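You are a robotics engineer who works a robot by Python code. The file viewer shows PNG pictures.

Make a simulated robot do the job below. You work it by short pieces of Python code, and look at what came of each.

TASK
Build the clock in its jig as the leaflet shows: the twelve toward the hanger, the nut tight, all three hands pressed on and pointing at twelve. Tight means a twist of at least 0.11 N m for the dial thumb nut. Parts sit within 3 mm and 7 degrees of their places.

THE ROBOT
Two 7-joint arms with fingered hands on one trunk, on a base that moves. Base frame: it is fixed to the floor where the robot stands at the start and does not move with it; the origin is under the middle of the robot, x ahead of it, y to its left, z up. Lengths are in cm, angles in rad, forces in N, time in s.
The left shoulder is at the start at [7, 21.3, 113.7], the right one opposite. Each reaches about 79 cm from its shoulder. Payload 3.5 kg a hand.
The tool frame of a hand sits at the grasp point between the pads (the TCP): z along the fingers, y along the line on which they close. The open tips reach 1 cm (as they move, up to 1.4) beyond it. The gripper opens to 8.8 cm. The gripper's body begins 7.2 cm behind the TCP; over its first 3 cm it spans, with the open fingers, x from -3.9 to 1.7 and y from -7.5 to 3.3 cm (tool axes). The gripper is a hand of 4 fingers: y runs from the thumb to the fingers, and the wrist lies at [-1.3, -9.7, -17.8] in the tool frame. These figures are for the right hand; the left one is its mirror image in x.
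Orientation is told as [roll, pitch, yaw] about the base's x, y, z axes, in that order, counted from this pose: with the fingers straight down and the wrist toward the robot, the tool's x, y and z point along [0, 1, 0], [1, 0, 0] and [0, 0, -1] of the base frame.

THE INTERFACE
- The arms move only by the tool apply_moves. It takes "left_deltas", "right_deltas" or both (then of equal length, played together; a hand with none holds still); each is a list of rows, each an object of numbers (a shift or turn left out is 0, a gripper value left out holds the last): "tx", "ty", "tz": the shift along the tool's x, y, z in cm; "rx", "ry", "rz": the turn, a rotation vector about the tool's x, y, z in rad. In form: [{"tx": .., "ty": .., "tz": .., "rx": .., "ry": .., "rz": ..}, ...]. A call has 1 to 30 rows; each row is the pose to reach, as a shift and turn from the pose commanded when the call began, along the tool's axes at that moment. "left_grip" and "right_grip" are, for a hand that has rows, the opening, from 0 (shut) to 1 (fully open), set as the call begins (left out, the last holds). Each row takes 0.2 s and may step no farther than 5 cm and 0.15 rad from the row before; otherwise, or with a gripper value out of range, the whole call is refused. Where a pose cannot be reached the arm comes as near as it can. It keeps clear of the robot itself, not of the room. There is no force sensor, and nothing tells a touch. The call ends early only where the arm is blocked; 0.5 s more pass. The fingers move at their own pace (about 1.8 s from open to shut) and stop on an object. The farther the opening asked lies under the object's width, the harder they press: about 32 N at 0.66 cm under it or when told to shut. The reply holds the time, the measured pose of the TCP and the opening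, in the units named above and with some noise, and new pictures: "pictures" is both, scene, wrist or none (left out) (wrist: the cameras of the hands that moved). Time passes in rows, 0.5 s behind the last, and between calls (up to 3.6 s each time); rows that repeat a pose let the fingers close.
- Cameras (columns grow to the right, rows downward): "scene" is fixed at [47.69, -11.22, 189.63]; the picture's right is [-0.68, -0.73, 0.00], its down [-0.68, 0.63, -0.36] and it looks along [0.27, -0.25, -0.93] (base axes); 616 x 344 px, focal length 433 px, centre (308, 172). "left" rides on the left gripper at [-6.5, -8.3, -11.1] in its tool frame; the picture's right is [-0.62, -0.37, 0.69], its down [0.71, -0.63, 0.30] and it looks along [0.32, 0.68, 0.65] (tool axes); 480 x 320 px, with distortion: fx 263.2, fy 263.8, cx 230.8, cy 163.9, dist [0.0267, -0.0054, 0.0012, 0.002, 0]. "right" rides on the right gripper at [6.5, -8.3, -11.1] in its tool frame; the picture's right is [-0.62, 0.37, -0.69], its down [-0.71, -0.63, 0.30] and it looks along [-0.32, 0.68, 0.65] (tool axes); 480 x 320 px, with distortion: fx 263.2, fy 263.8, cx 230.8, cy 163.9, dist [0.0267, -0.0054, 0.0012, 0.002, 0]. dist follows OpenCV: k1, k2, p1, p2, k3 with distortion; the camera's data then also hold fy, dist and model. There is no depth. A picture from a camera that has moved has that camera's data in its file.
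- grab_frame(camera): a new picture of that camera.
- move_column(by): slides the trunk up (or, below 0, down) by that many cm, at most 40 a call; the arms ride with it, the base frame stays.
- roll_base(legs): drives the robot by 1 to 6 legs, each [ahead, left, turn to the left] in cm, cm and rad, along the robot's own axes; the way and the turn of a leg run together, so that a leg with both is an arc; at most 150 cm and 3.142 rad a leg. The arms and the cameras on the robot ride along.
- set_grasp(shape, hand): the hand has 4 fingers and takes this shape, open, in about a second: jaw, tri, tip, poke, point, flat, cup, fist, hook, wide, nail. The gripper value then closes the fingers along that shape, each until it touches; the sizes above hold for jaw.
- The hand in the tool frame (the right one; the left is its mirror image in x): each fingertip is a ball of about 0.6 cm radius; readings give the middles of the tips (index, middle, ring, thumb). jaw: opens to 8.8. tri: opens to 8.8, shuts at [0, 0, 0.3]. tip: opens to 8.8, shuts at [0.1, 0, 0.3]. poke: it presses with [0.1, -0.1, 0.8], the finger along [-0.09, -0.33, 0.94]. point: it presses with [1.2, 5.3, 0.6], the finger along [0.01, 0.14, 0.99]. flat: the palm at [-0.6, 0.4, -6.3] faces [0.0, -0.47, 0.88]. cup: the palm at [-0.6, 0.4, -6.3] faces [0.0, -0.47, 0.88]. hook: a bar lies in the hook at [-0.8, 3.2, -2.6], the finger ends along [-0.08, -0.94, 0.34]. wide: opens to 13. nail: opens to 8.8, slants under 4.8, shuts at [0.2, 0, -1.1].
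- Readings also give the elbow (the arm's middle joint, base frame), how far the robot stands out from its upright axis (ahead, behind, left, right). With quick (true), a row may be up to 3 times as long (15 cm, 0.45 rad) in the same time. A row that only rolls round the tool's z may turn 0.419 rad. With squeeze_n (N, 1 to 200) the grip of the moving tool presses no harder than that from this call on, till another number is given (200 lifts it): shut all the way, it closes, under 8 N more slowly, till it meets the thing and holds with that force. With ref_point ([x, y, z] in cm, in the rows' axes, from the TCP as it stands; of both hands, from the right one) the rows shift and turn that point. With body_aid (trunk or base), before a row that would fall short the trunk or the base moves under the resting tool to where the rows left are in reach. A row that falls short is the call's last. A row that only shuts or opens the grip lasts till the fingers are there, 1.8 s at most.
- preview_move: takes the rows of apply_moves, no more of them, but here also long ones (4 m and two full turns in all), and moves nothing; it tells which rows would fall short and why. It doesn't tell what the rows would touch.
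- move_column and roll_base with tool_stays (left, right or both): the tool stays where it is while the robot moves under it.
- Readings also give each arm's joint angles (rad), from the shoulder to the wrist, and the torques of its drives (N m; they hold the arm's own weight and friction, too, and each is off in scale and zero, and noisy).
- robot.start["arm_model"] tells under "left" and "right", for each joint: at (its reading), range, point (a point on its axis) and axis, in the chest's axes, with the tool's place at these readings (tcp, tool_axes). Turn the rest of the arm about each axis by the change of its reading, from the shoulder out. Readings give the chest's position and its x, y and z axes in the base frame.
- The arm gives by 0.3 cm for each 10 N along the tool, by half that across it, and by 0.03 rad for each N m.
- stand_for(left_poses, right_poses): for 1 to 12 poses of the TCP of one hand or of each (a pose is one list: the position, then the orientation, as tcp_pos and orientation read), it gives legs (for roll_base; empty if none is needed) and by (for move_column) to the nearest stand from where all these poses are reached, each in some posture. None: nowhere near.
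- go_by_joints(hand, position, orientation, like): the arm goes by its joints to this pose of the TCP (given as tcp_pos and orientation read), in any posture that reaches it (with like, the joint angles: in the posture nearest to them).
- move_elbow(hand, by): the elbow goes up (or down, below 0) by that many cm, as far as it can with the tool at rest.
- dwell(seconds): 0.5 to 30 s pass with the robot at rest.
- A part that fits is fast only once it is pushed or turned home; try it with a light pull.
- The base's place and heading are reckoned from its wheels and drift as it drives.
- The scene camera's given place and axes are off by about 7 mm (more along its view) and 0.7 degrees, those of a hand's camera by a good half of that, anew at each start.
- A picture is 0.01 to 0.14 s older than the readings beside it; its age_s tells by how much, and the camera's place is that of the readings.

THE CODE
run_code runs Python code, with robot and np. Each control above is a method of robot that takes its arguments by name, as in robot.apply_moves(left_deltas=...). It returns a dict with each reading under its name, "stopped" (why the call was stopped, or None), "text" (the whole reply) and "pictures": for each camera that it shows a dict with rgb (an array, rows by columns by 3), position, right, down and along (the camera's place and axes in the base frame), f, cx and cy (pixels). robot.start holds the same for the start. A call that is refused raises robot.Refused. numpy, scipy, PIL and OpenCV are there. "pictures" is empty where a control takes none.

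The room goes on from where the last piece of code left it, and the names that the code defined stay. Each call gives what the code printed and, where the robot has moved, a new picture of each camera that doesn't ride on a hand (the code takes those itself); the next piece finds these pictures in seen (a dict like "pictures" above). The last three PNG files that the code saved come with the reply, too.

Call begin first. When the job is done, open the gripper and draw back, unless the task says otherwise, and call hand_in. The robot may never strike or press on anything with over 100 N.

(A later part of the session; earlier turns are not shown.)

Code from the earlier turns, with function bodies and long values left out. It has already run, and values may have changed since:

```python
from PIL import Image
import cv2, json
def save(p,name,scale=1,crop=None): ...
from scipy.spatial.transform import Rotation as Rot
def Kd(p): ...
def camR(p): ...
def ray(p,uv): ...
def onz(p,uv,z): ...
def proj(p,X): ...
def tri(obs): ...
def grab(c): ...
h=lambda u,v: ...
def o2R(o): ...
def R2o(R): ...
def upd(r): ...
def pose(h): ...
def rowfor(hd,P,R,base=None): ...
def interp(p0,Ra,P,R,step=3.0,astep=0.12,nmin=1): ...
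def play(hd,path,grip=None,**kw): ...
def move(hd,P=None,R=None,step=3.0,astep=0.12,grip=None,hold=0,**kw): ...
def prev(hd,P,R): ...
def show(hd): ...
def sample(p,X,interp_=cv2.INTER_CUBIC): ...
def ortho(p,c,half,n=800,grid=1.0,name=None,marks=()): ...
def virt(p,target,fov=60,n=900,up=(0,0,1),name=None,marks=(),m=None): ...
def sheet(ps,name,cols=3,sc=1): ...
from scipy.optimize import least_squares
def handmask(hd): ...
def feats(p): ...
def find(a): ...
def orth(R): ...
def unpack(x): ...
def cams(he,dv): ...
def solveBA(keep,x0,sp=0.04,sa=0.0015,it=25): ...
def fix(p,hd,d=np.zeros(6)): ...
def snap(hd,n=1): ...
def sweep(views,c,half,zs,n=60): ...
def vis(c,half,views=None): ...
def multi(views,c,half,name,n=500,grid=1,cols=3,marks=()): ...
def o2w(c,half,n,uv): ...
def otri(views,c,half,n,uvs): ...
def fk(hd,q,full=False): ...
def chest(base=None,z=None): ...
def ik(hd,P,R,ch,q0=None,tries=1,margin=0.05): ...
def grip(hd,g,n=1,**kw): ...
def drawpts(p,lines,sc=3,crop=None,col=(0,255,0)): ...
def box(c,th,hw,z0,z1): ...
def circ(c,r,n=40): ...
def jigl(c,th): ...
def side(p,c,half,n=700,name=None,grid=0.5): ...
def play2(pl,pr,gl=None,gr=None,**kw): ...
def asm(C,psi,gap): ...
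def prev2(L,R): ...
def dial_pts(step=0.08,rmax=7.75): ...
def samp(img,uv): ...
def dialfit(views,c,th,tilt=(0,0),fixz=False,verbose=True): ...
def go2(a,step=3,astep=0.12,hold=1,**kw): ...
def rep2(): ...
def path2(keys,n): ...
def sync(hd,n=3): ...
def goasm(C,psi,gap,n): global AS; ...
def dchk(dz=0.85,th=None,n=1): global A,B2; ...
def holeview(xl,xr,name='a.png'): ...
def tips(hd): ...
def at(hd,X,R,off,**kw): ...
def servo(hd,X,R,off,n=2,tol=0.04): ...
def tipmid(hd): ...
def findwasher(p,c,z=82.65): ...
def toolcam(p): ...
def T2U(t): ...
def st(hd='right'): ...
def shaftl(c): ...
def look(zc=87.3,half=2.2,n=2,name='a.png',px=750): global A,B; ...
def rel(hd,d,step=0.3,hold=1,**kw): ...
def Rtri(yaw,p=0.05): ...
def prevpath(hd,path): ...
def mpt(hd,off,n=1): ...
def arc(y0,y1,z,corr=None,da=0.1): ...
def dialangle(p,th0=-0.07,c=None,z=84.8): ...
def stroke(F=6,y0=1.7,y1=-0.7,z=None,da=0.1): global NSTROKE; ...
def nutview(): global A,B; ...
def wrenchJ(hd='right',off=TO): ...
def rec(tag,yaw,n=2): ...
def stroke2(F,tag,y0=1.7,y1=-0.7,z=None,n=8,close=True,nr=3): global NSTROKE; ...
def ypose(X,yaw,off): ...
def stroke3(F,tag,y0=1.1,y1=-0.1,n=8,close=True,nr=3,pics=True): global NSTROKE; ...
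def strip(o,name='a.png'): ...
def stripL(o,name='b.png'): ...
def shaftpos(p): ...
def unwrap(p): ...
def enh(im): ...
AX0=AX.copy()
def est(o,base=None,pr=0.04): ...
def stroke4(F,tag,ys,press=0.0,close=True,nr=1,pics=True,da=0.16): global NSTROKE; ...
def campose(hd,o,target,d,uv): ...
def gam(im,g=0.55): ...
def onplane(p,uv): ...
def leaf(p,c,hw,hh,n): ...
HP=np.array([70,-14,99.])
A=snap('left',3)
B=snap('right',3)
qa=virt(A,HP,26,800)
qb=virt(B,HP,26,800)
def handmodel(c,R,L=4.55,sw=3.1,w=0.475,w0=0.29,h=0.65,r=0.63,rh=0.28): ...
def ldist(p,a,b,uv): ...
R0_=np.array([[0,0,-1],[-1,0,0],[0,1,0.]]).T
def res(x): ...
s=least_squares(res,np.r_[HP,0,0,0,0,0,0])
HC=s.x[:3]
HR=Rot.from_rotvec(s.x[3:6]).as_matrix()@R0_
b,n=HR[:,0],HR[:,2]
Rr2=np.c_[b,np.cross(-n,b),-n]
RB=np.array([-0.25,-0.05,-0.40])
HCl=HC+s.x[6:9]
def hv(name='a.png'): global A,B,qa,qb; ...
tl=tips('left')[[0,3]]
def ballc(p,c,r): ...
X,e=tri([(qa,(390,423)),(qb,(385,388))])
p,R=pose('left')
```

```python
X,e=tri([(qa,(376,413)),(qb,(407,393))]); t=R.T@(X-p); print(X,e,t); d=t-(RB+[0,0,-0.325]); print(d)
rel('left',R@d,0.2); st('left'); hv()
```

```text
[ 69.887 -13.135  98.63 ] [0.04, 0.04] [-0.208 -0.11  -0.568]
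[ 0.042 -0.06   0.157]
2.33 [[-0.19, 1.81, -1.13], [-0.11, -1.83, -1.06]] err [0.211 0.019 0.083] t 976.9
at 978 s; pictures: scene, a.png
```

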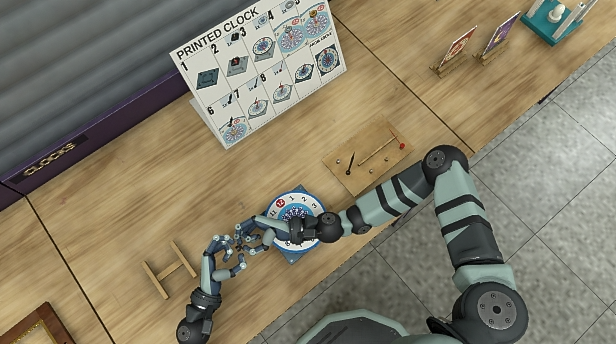

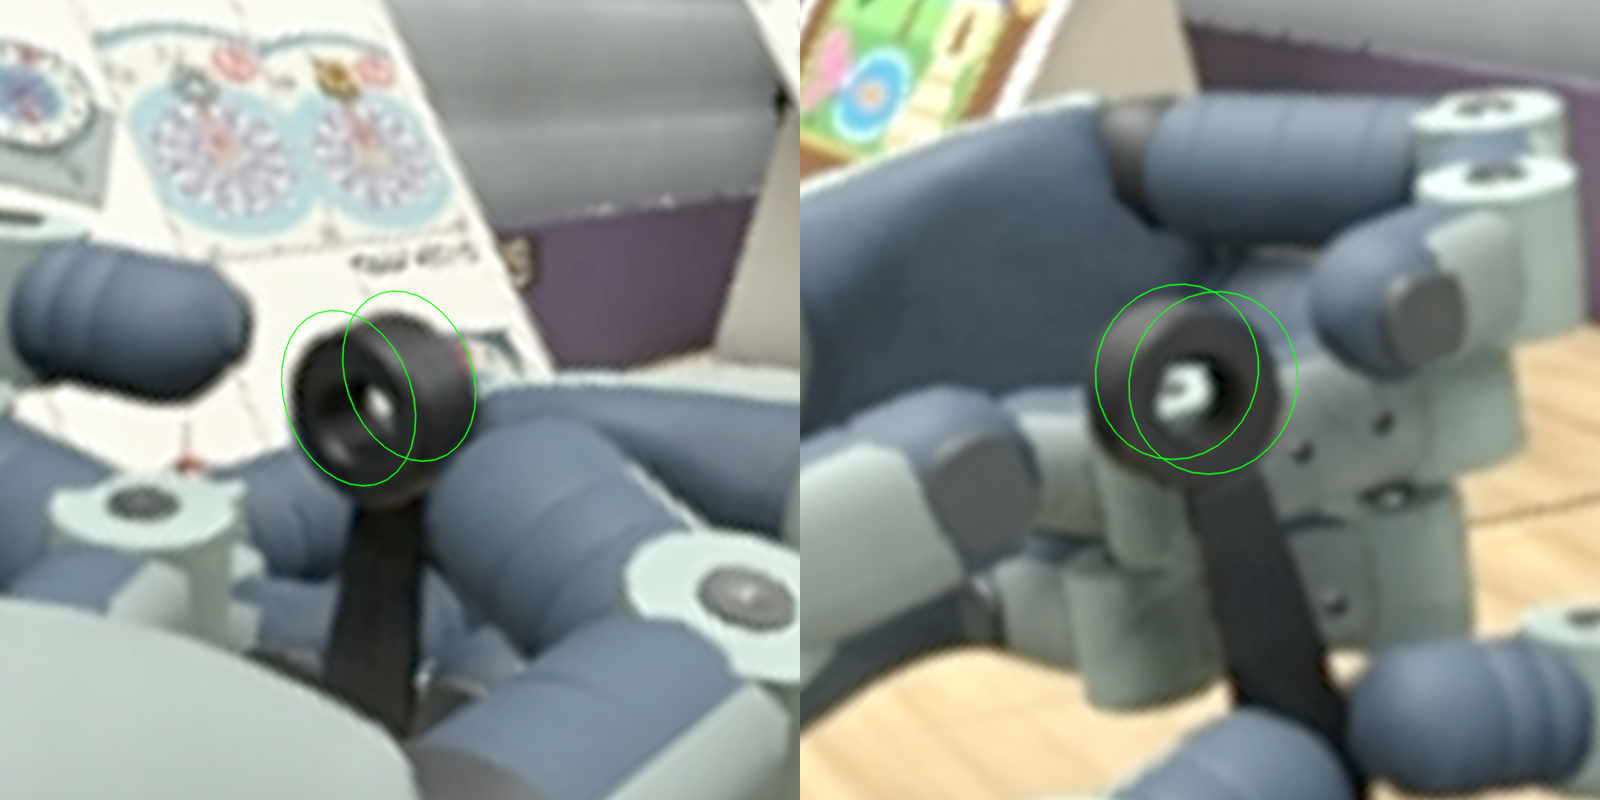

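```python
grip('left',0,4,squeeze_n=3); st('left'); hv()
```

```text
0.79 [[-0.27, 0.87, -0.98], [-0.22, -1.37, -1.21]] err [0.221 0.019 0.103] t 979.5
at 981 s; pictures: scene, a.png
```

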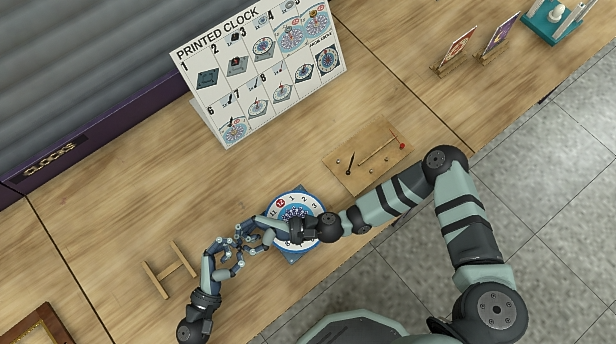

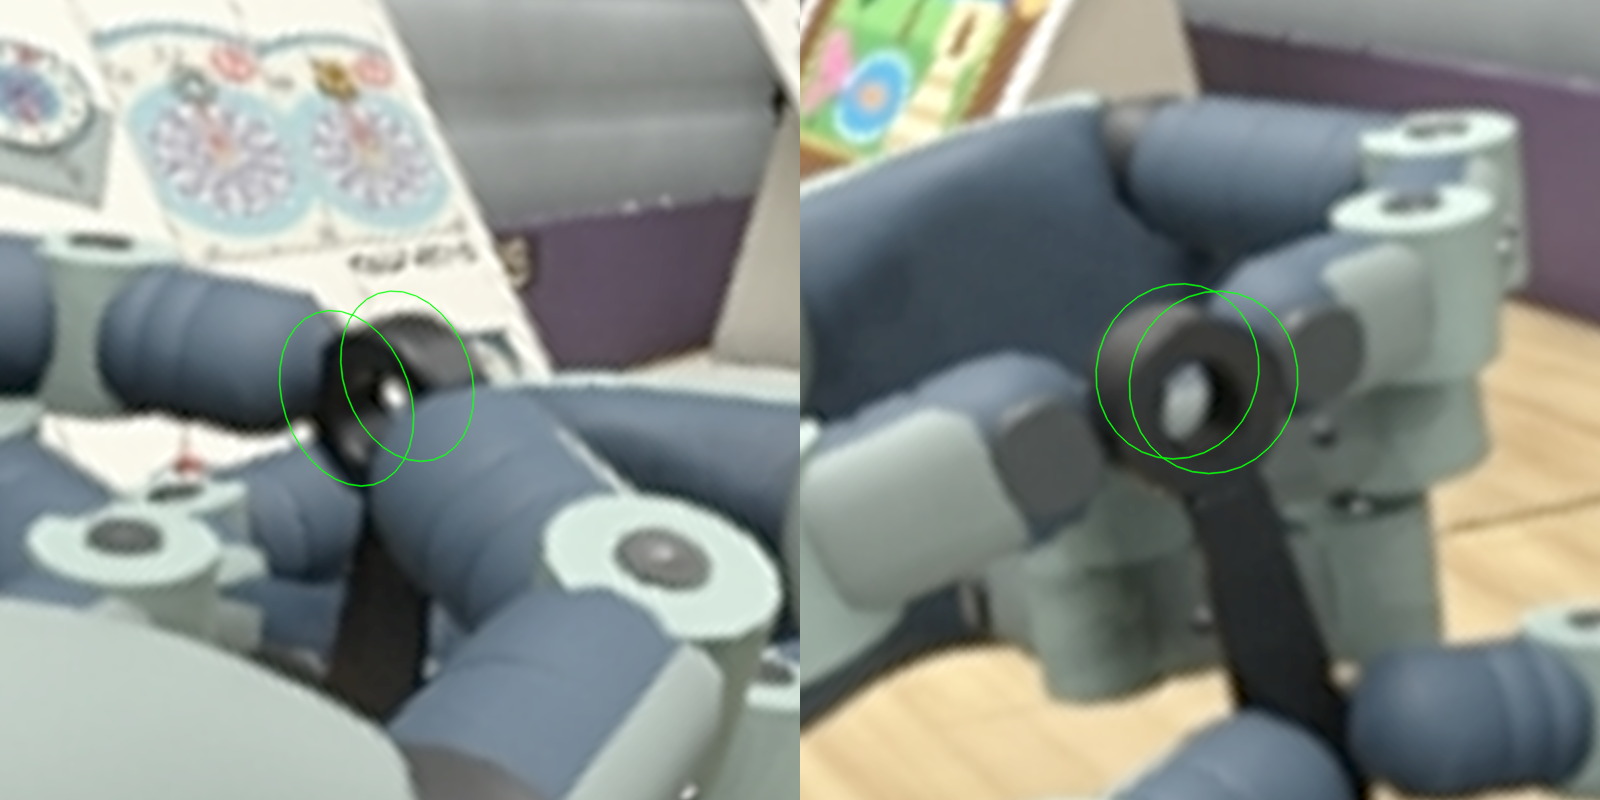

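```python
grip('right',0.3,3); st('left'); rel('right',[0,-2.5,-0.2],0.6); st('left'); hv()
```

```text
0.77 [[-0.3, 0.8, -0.93], [-0.22, -1.37, -1.11]] err [0.211 0.019 0.093] t 982.4
0.77 [[-0.3, 0.8, -0.93], [-0.22, -1.37, -1.11]] err [ 0.211 -0.001  0.103] t 983.7
at 985 s; pictures: scene, a.png
```

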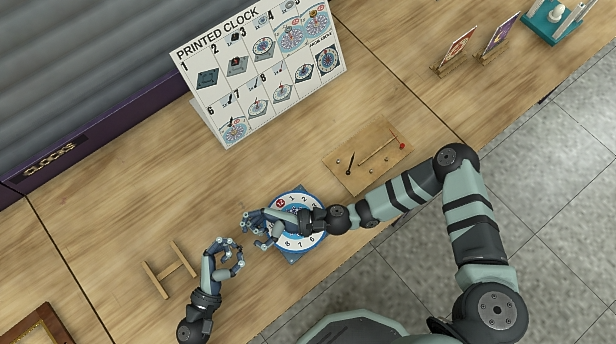

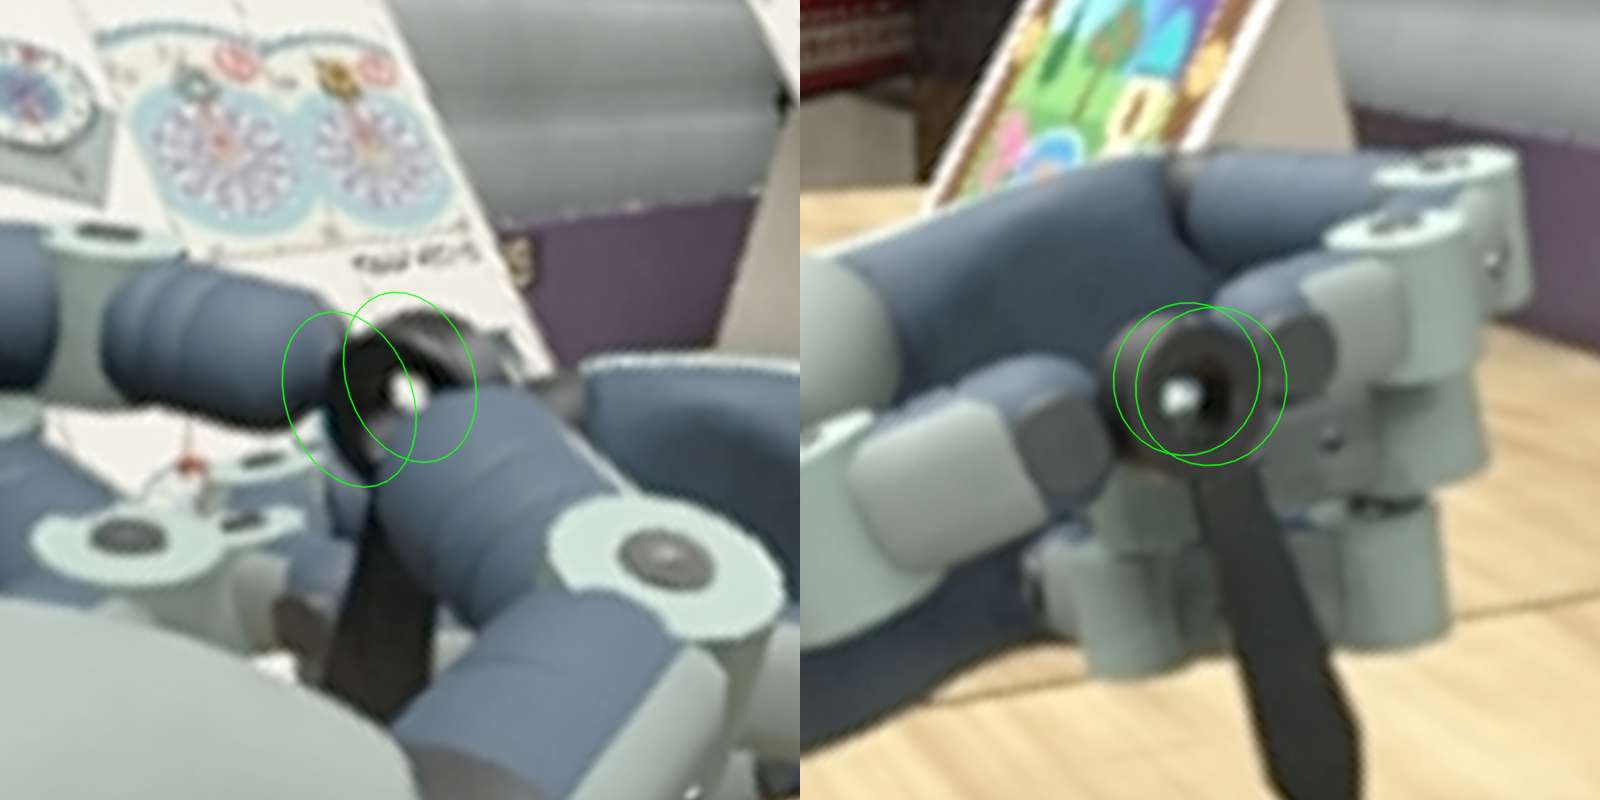

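```python
rel('right',[0,-16,1],3); move('right',[74,-42,97],[0,-0.6,0.8])
for oo,uv in[([0,-0.65,0.75],(130,110)),([0,-0.65,0.75],(150,80)),([0,-0.7,0.9],(150,100)),([0,-0.7,0.9],(160,70))]:
    P,R,C=campose('right',oo,[69,-28.3,86.8],16.5,uv); print(oo,uv,P,C,prev('right',P,R)[:100].split('\n')[0])
Rh=o2R([0,0,-1.6]); LB=np.array([-0.27,-0.25,-0.33]); print(prev('left',np.r_[AX0,86]-Rh@LB,Rh)[:200])
```

```text
[0, -0.65, 0.75] (130, 110) [ 72.335 -35.32   86.978] [ 57.912 -39.754  91.055] every row is in reach
[0, -0.65, 0.75] (150, 80) [ 72.416 -35.943  85.01 ] [ 57.992 -40.377  89.086] every row is in reach
[0, -0.7, 0.9] (150, 100) [ 72.972 -34.74   85.646] [ 59.256 -41.426  89.038] every row is in reach
[0, -0.7, 0.9] (160, 70) [ 73.587 -35.343  84.07 ] [ 59.872 -42.029  87.463] every row is in reach
every row is in reach
left fingertips at the last pose, as now bent (base frame): [[69.2, -29.3, 86.7], [70.3, -28.2, 90.1], [71.7, -28.0, 90.8], [69.4, -27.2, 86.8]]
at 991 s; pictures: scene
```

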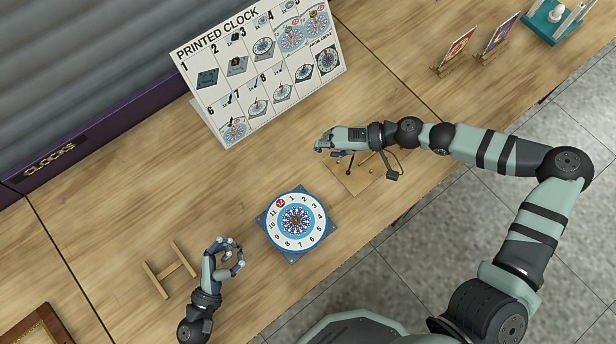

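```python
move('right',[76,-39.5,92],[0,-0.65,0.85]); move('right',[76,-39.5,87.3],[0,-0.65,0.85],step=1.5,hold=1); show('right')
at('left',[69,-20,96],o2R([-0.3,0,-0.8]),LB,step=1.5,astep=0.08); at('left',np.r_[AX0,92],Rh,LB,step=1.5,astep=0.08,hold=1); sync('left'); at('left',np.r_[AX0,88.8],Rh,LB,step=0.8,hold=1); st('left'); show('left')
A=snap('left',3);B=snap('right',3); sheet([A,B],'b.png',2,1.6)
qa=virt(A,[70,-28.3,87.8],26,800);qb=virt(B,[70.3,-28.3,87.8],26,800); sheet([gam(qa['rgb'],0.7),gam(qb['rgb'],0.7)],'a.png',2)
```

```text
right [75.85, -39.57, 87.27] [-0.003, -0.647, 0.853] open 2.61 q [1.794, 1.068, 0.583, 1.688, -0.513, -0.323, -1.644] elb [43.19, -62.22, 113.72] t 992.7
0.78 [[-0.32, 0.81, -1.03], [-0.22, -1.37, -1.11]] err [-0.143 -0.182  0.03 ] t 1002.6
left [69.16, -28.72, 88.5] [0.002, 0.005, -1.604] open 0.78 q [2.049, -0.051, 0.724, 1.499, 0.016, -0.401, -1.22] elb [57.62, 1.17, 124.26] t 1002.6
at 1004 s; pictures: scene, b.png, a.png
```

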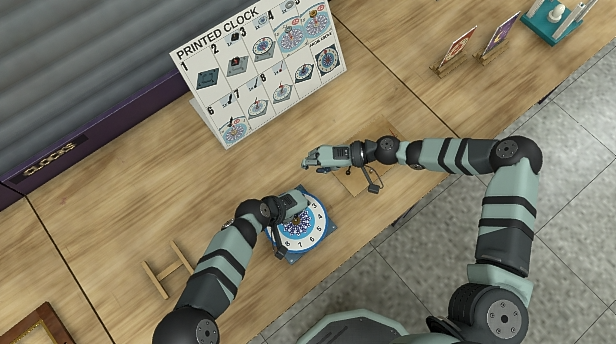

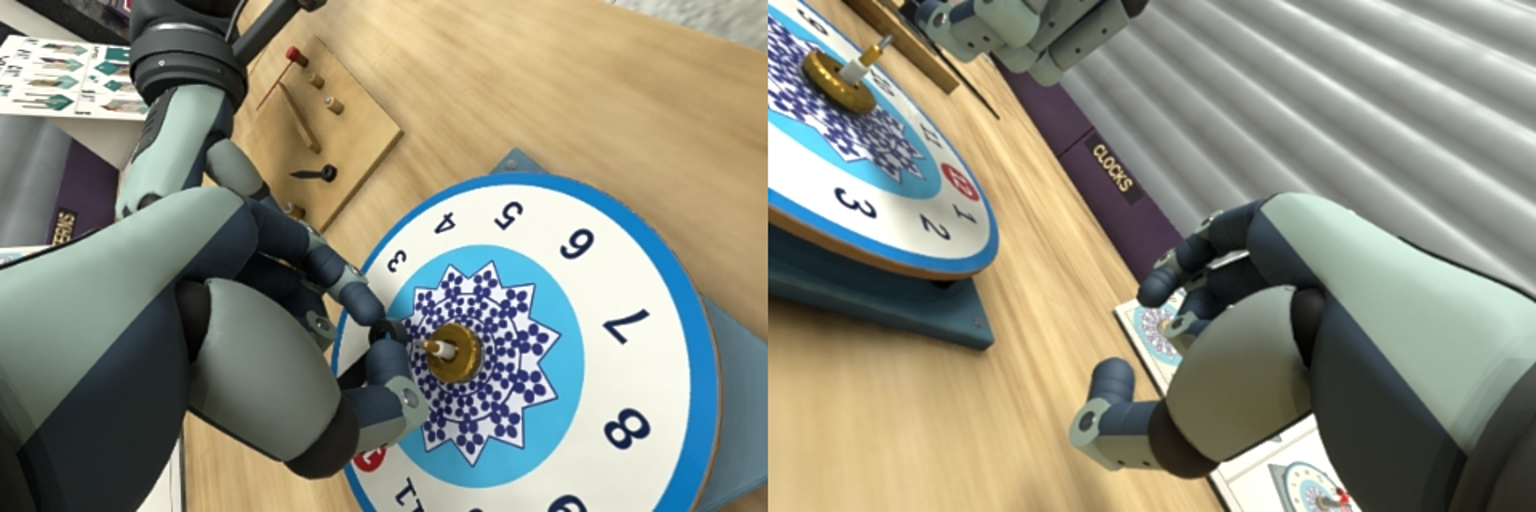

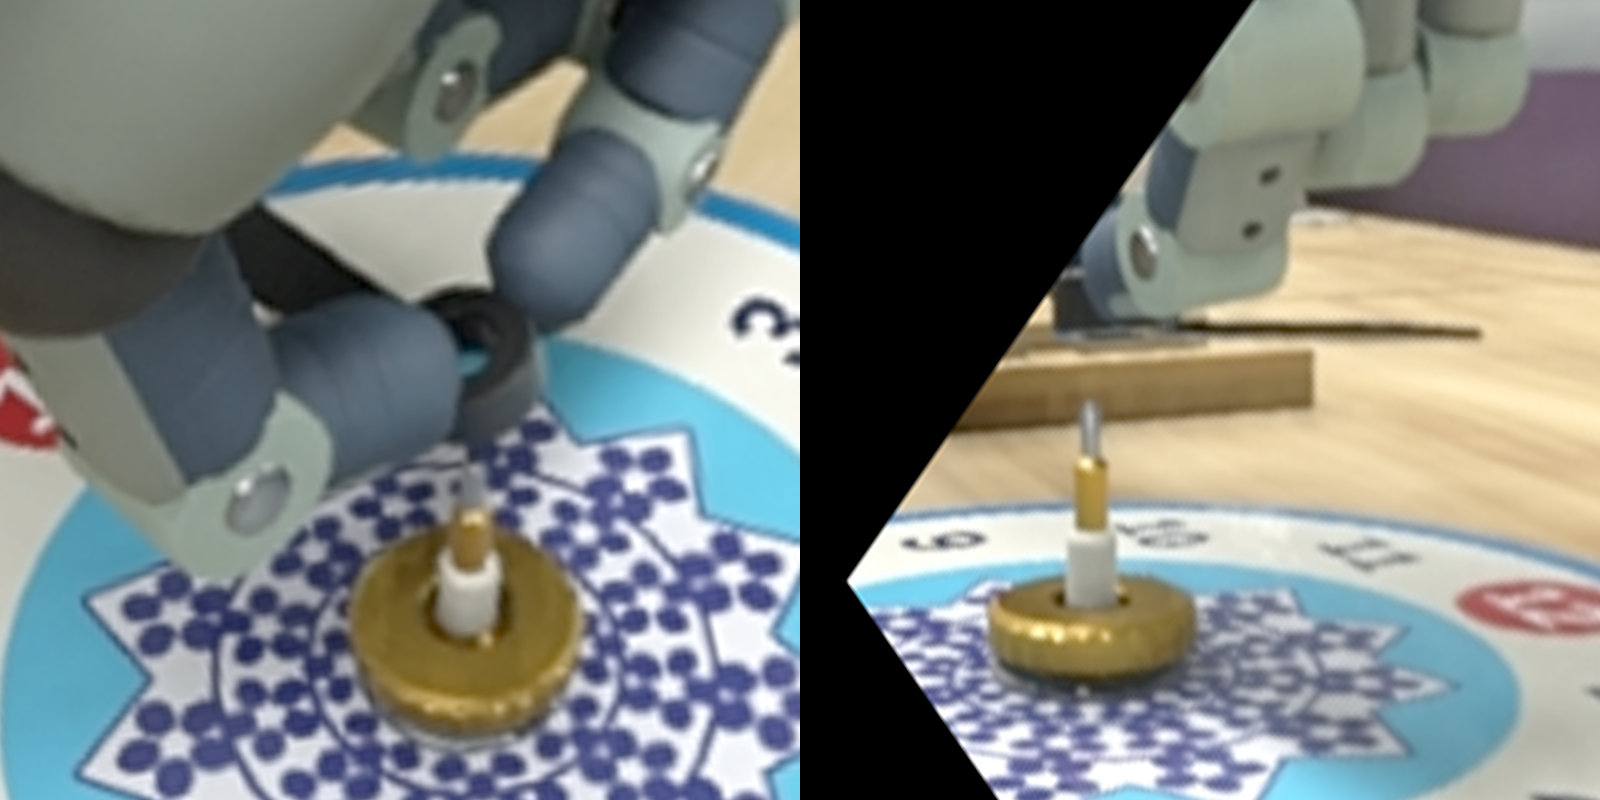

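```python
look(87.8,2.4,3,'a.png')
print(st('left'),st('right'))
p,R=pose('left'); c=p+R@np.array(LB); print(c)
Rb=Rot.from_euler('z',-0.03).as_matrix()
ims=[drawpts(q,handmodel(c,Rb),2) for q in (A,B)]
sheet(ims,'b.png',1)
ims=[cv2.resize(q['rgb'],None,fx=2,fy=2,interpolation=cv2.INTER_CUBIC) for q in (A,B)]
sheet(ims,'c.png',1)
print(A['position'],B['position'])
```

```text
left right dir [-0.831 -0.556]; right right dir [ 0.928 -0.373]; cm/px 0.006408544726301735
0.78 [[-0.32, 0.81, -1.03], [-0.22, -1.37, -1.11]] err [-0.133 -0.162  0.05 ] t 1004.6
2.61 [[0.17, 2.0, -0.96], [0.05, -1.96, -1.07]] err [-0.17 -0.04 -0.12] t 1004.6
None None
[ 68.908 -28.443  88.851]
[ 63.396 -19.962  99.492] [ 62.104 -45.284  91.314]
at 1005 s; pictures: scene, a.png, b.png, c.png
```

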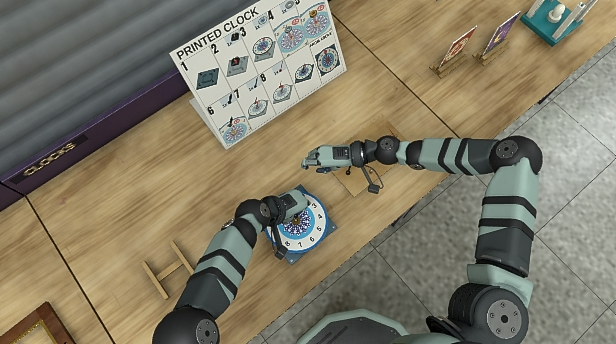

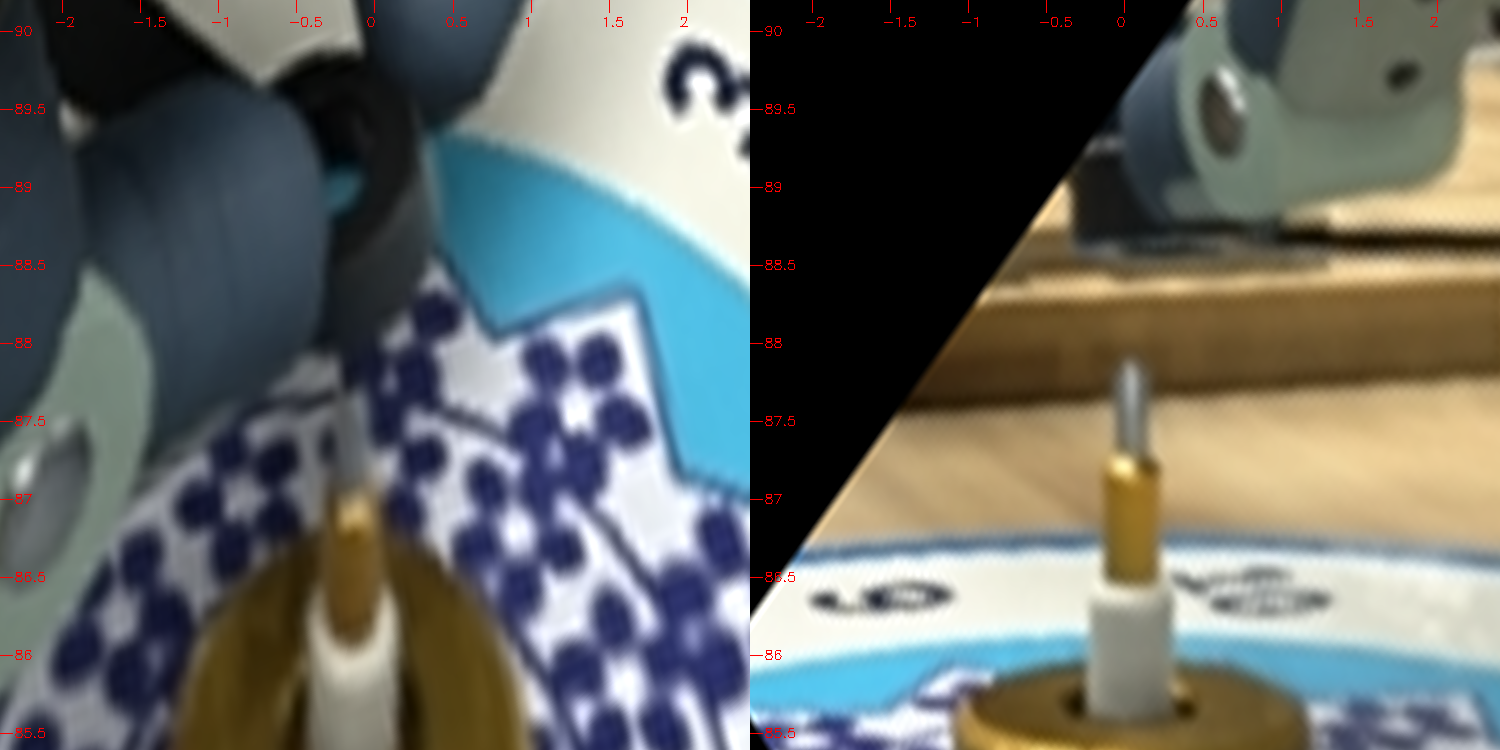

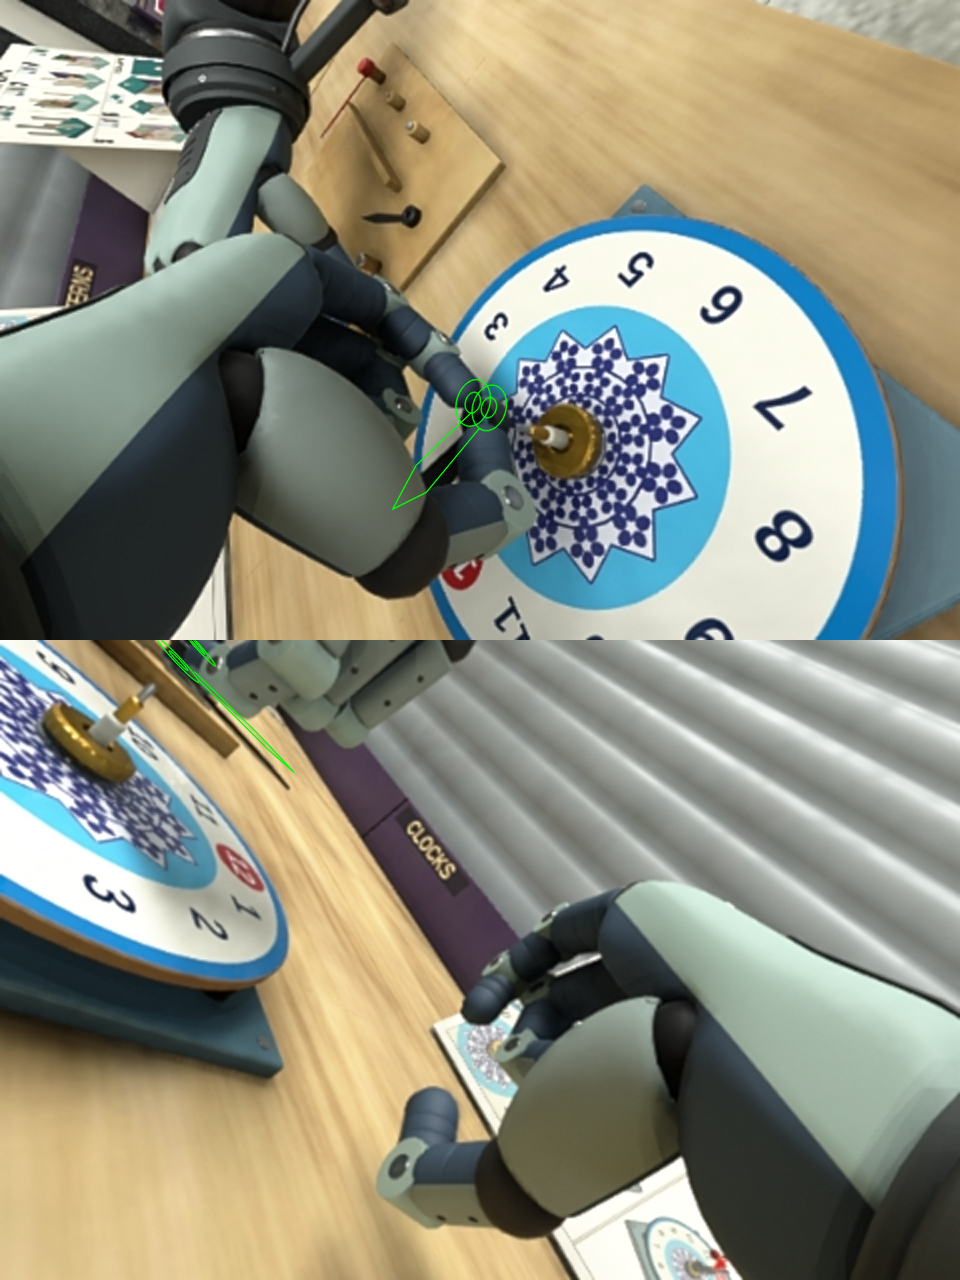

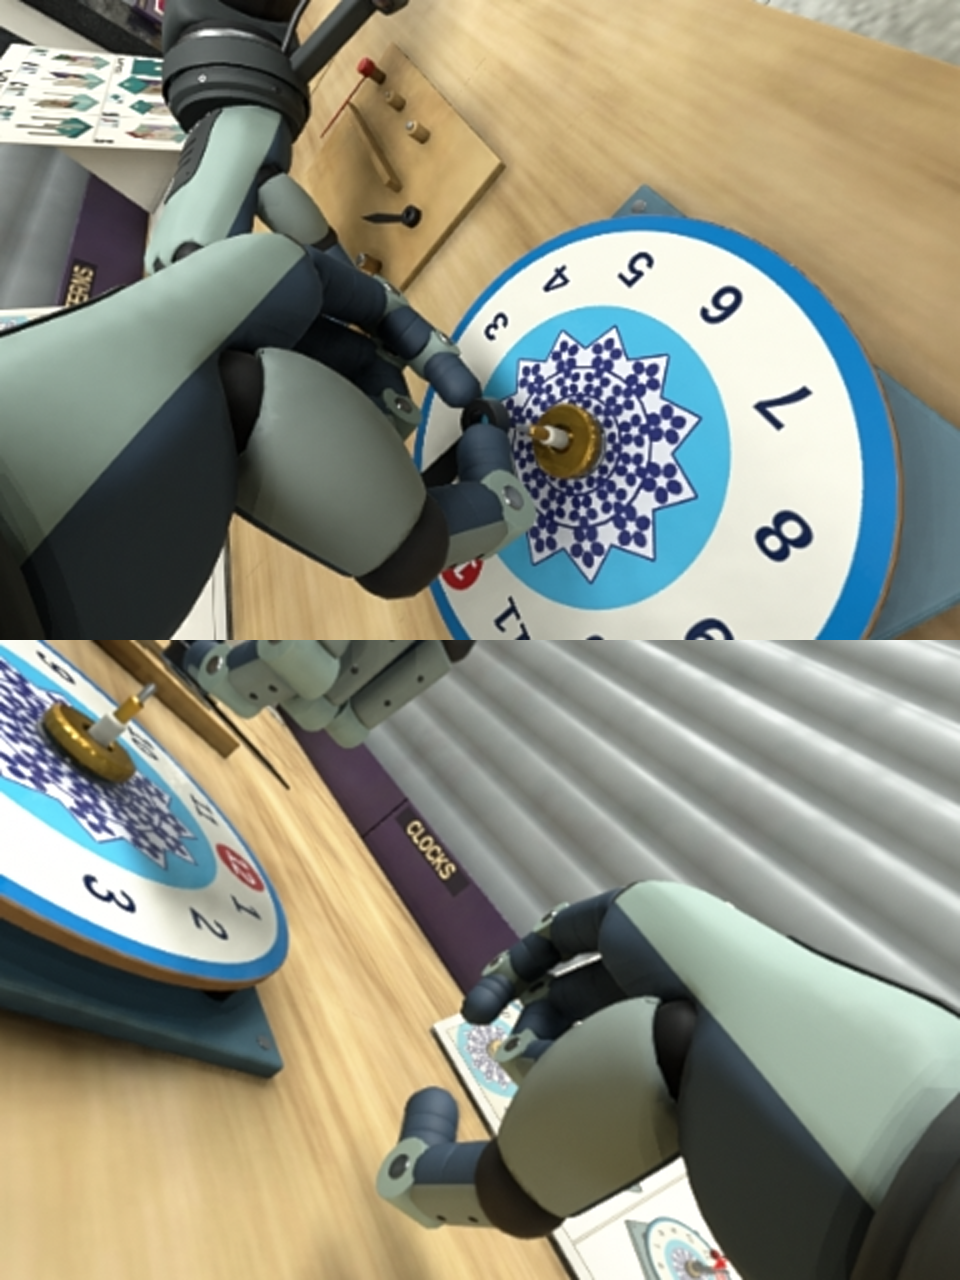

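```python
T=np.array([69.0,-28.28,87.5])
for o in ([0,-0.65,0.85],[0,-0.65,1.2],[0,-0.65,0.4],[0,-0.65,0.0],[0,-0.65,-0.4],[0,-0.8,0.85],[0,-0.5,0.85]):
    for uv in ((120,90),(150,100),(110,130)):
        P,R,C=campose('right',o,T,15,uv)
        print(o,uv,P.round(1),C.round(1))
```

```text
[0, -0.65, 0.85] (120, 90) [ 74.7 -34.5  86.9] [ 60.8 -40.3  91. ]
[0, -0.65, 0.85] (150, 100) [ 73.5 -33.8  86.2] [ 59.6 -39.7  90.3]
[0, -0.65, 0.85] (110, 130) [ 74.1 -33.4  88.7] [ 60.2 -39.3  92.7]
[0, -0.65, 1.2] (120, 90) [ 76.5 -32.1  86.9] [ 65.4 -42.4  91. ]
[0, -0.65, 1.2] (150, 100) [ 75.2 -31.9  86.2] [ 64.1 -42.2  90.3]
[0, -0.65, 1.2] (110, 130) [ 75.6 -31.3  88.7] [ 64.5 -41.6  92.7]
[0, -0.65, 0.4] (120, 90) [ 71.4 -36.3  86.9] [ 56.4 -35.5  91. ]
[0, -0.65, 0.4] (150, 100) [ 70.7 -35.2  86.2] [ 55.6 -34.5  90.3]
[0, -0.65, 0.4] (110, 130) [ 71.4 -35.1  88.7] [ 56.3 -34.3  92.7]
[0, -0.65, 0.0] (120, 90) [ 68.1 -36.6  86.9] [ 54.5 -30.   91. ]
[0, -0.65, 0.0] (150, 100) [ 67.8 -35.3  86.2] [ 54.3 -28.8  90.3]
[0, -0.65, 0.0] (110, 130) [ 68.5 -35.5  88.7] [ 55.  -28.9  92.7]
[0, -0.65, -0.4] (120, 90) [ 64.9 -35.6  86.9] [ 55.  -24.3  91. ]
[0, -0.65, -0.4] (150, 100) [ 65.2 -34.3  86.2] [ 55.2 -23.   90.3]
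[0, -0.65, -0.4] (110, 130) [ 65.8 -34.8  88.7] [ 55.8 -23.4  92.7]
[0, -0.8, 0.85] (120, 90) [ 74.7 -34.4  86.8] [ 60.5 -40.6  88.8]
[0, -0.8, 0.85] (150, 100) [ 73.7 -33.7  86. ] [ 59.5 -39.9  88. ]
[0, -0.8, 0.85] (110, 130) [ 74.  -33.5  88.6] [ 59.8 -39.7  90.6]
[0, -0.5, 0.85] (120, 90) [ 74.6 -34.5  87.1] [ 61.2 -39.8  93.1]
[0, -0.5, 0.85] (150, 100) [ 73.4 -33.9  86.4] [ 60.  -39.2  92.4]
[0, -0.5, 0.85] (110, 130) [ 74.2 -33.3  88.7] [ 60.8 -38.5  94.8]
at 1005 s; pictures: none, as the robot has not moved
```

```python
B0=B;A0=A
P,R,C=campose('right',[0,-0.65,0.4],T,18,(115,95)); print(P,C)
print(prev('right',P,R))
# way: go round the left hand
move('right',[74,-41,88.5],[0,-0.65,0.65],step=1.5)
move('right',P,R,step=1.5,hold=1)
look(87.8,2.4,3,'a.png')
virt(B,[70.5,-28.3,87.8],30,1100,name='b.png',m=700)
virt(B0,[70.5,-28.3,87.8],30,1100,name='c.png',m=700)
```

```text
[ 68.98  -37.705  88.069] [ 53.911 -36.925  92.146]
every row is in reach
right fingertips at the last pose, as now bent (base frame): [[69.8, -37.1, 89.9], [66.8, -39.3, 91.0], [66.8, -40.8, 91.4], [66.9, -38.4, 87.7]]
left right dir [-0.829 -0.559]; right right dir [ 0.497 -0.868]; cm/px 0.006408544726301735
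at 1008 s; pictures: scene, a.png, b.png, c.png
```

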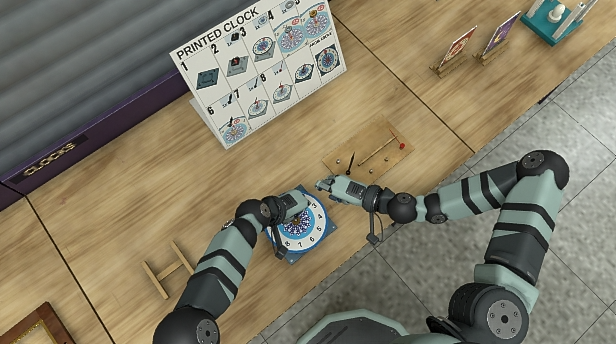

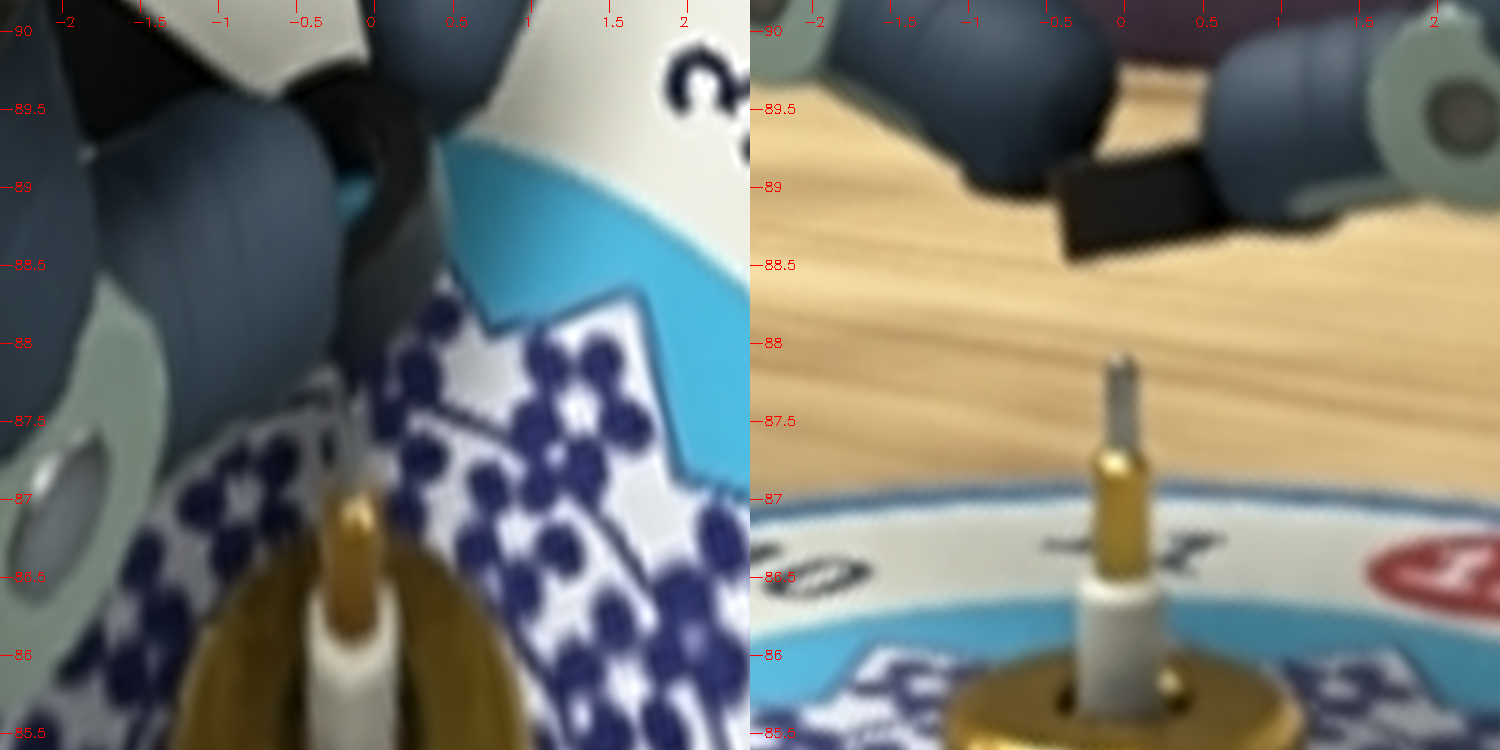

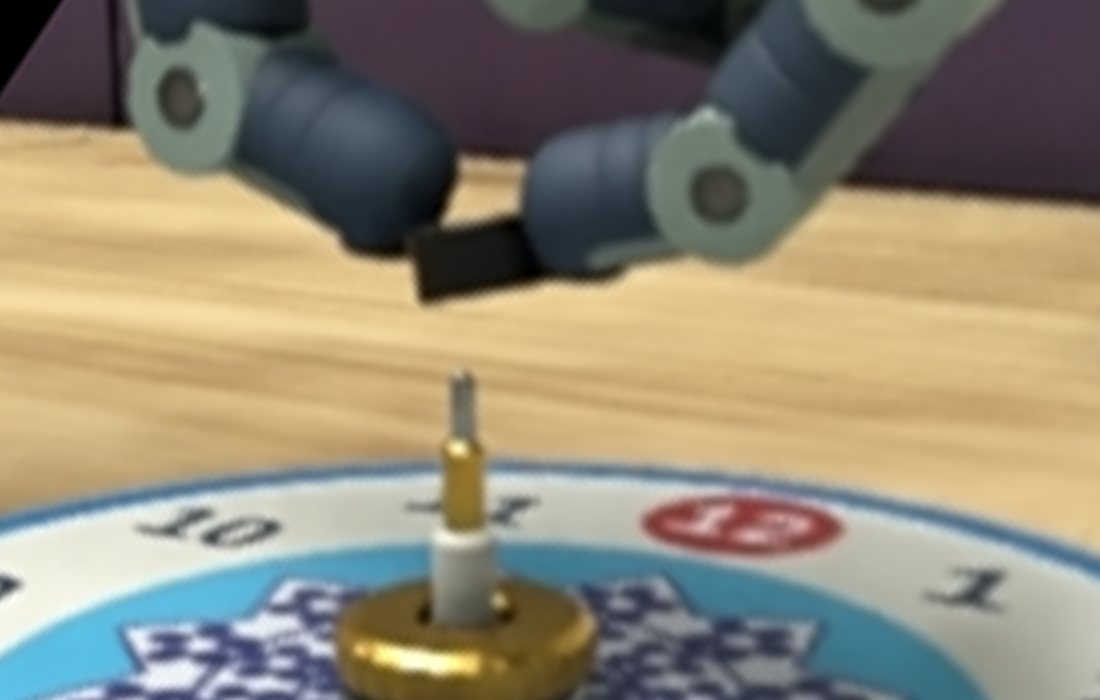

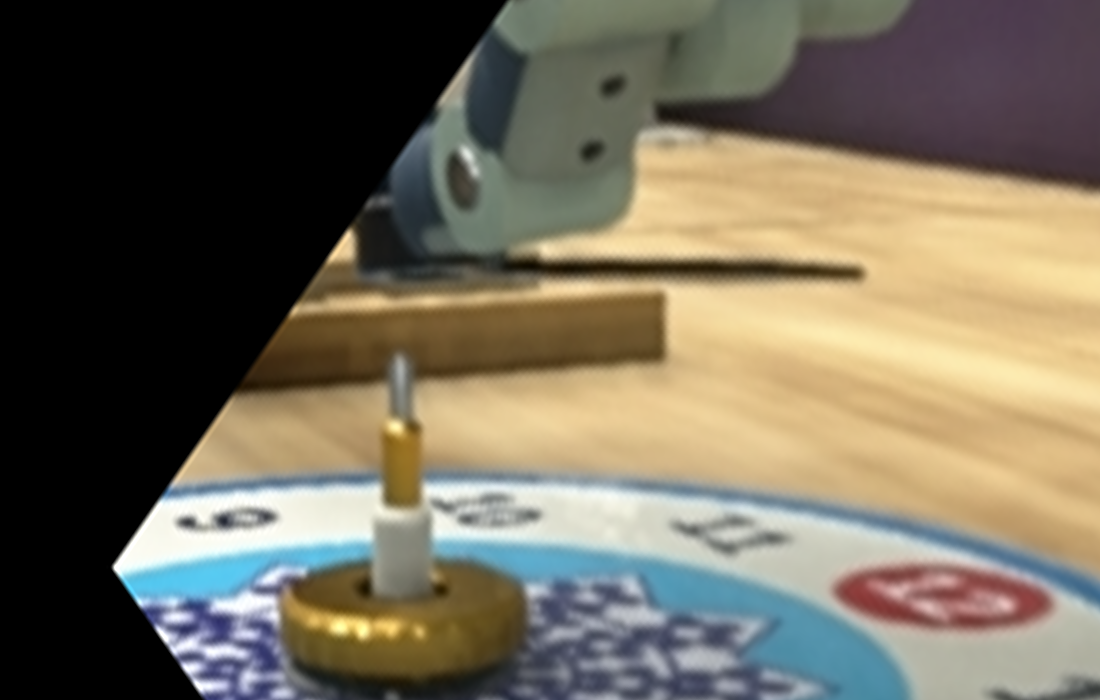

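```python
qB=virt(B,[70.5,-28.3,87.8],30,1100,m=700); qB0=virt(B0,[70.5,-28.3,87.8],30,1100,m=700)
qA=virt(A,[69.5,-28.3,89],24,1000,name='a.png')
# shaft triangulation
print('pin top',tri([(qB,(461,372)),(qB0,(400,352))]))
print('min top',tri([(qB,(462,447)),(qB0,(402,424))]))
print('hour top',tri([(qB,(463,533)),(qB0,(402,510))]))
Image.fromarray(gam(qA['rgb'],0.5) if True else qA['rgb']).save('a.png')
```

```text
pin top (array([ 69.029, -28.191,  87.887]), [0.0, 0.0])
min top (array([ 69.04 , -28.187,  87.211]), [0.0, 0.0])
hour top (array([ 69.028, -28.196,  86.413]), [0.01, 0.01])
at 1008 s; pictures: a.png
```

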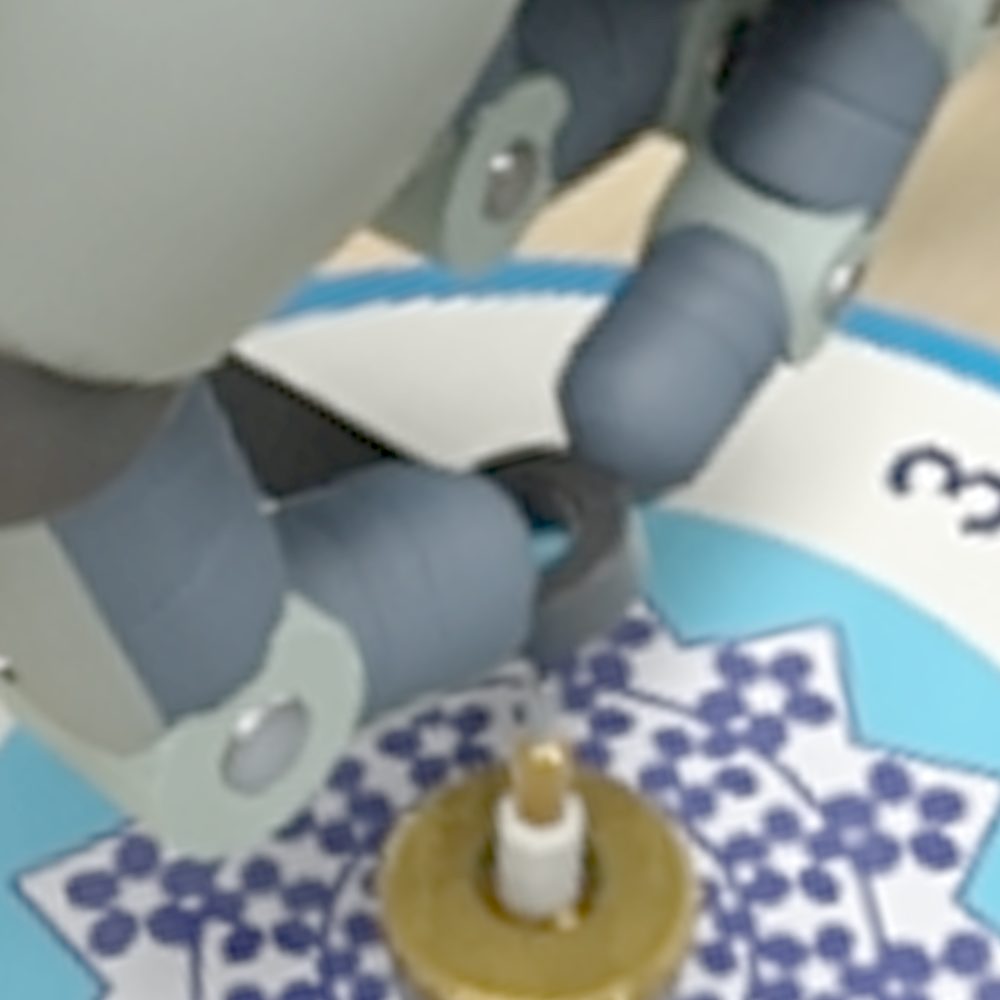

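```python
from scipy.optimize import least_squares
AXS=np.array([69.03,-28.19])
def shiftcam(q,pts):
    q=dict(q); p0=q['position'].copy()
    def f(x):
        q['position']=p0+x[0]*q['right']+x[1]*q['down']; return np.concatenate([proj(q,X)-np.array(uv) for X,uv in pts])
    r=least_squares(f,[0,0]); f(r.x); return q,r.x
qA2,s=shiftcam(qA,[(np.r_[AXS,86.41],(541,806)),(np.r_[AXS,87.21],(542,752))]); print(s)
def pdist(p,L,uv):
    P=proj(p,L); a=P[:-1];d=P[1:]-a; t=np.clip(((uv-a)*d).sum(1)/((d*d).sum(1)+1e-9),0,1); return np.linalg.norm(a+t[:,None]*d-uv,axis=1).min()
def fithand(obs,c0,rv0,L=4.55,h=0.62,fitLh=True,**kw):
    def mdl(x): return handmodel(x[:3],Rot.from_rotvec(x[3:6]).as_matrix(),L=x[6],h=x[7],**kw)
    def f(x):
        m=mdl(x); out=[]
        for q,k,uv in obs:
            uv=np.array(uv,float)
            if k=='tip': out+=list(proj(q,m[4][2])-uv)
            else: out.append(pdist(q,m[k],uv))
        return np.r_[out,(x[6]-L)*40,(x[7]-h)*60]
    r=least_squares(f,np.r_[c0,rv0,L,h],x_scale=0.1,diff_step=None); return r.x,r.fun,mdl(r.x)
obs=[(qB,1,u) for u in[(409,232),(465,224),(520,217)]]+[(qB,0,u) for u in[(422,304),(480,291),(540,279)]]+[(qB0,'tip',(865,272)),(qB0,0,(357,272))]
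obs+=[(qA2,1,u) for u in[(480,466),(540,447),(622,500),(610,550),(550,595)]]+[(qA2,0,u) for u in[(638,590),(600,640),(550,665)]]+[(qA2,4,u) for u in[(240,355),(340,411),(435,464)]]
x,res,m=fithand(obs,[69.15,-28.4,88.7],[-0.24,0.08,-0.03]); print(x,res.round(0))
Rf=Rot.from_rotvec(x[3:6]).as_matrix(); print(Rf)
sheet([cv2.resize(drawpts(dict(q,rgb=gam(q['rgb'],0.6)),m,1),None,fx=0.8,fy=0.8)[:560,:800] if i else cv2.resize(drawpts(dict(q,rgb=gam(q['rgb'],0.6)),m,1),None,fx=0.8,fy=0.8)[150:710,:800] for i,q in enumerate((qA2,qB,qB0))],'a.png',2)
```

```text
[ 0.031 -0.1  ]
[ 69.177 -28.325  88.591  -0.196   0.073  -0.041   4.686   0.594] [ 0.  0.  1.  3.  2.  3. -3.  3.  3.  8.  3.  1.  5.  7.  3.  0.  3.  4.  1.  6.  5. -2.]
[[ 0.997  0.033  0.076]
 [-0.047  0.98   0.193]
 [-0.068 -0.196  0.978]]
at 1008 s; pictures: a.png
```

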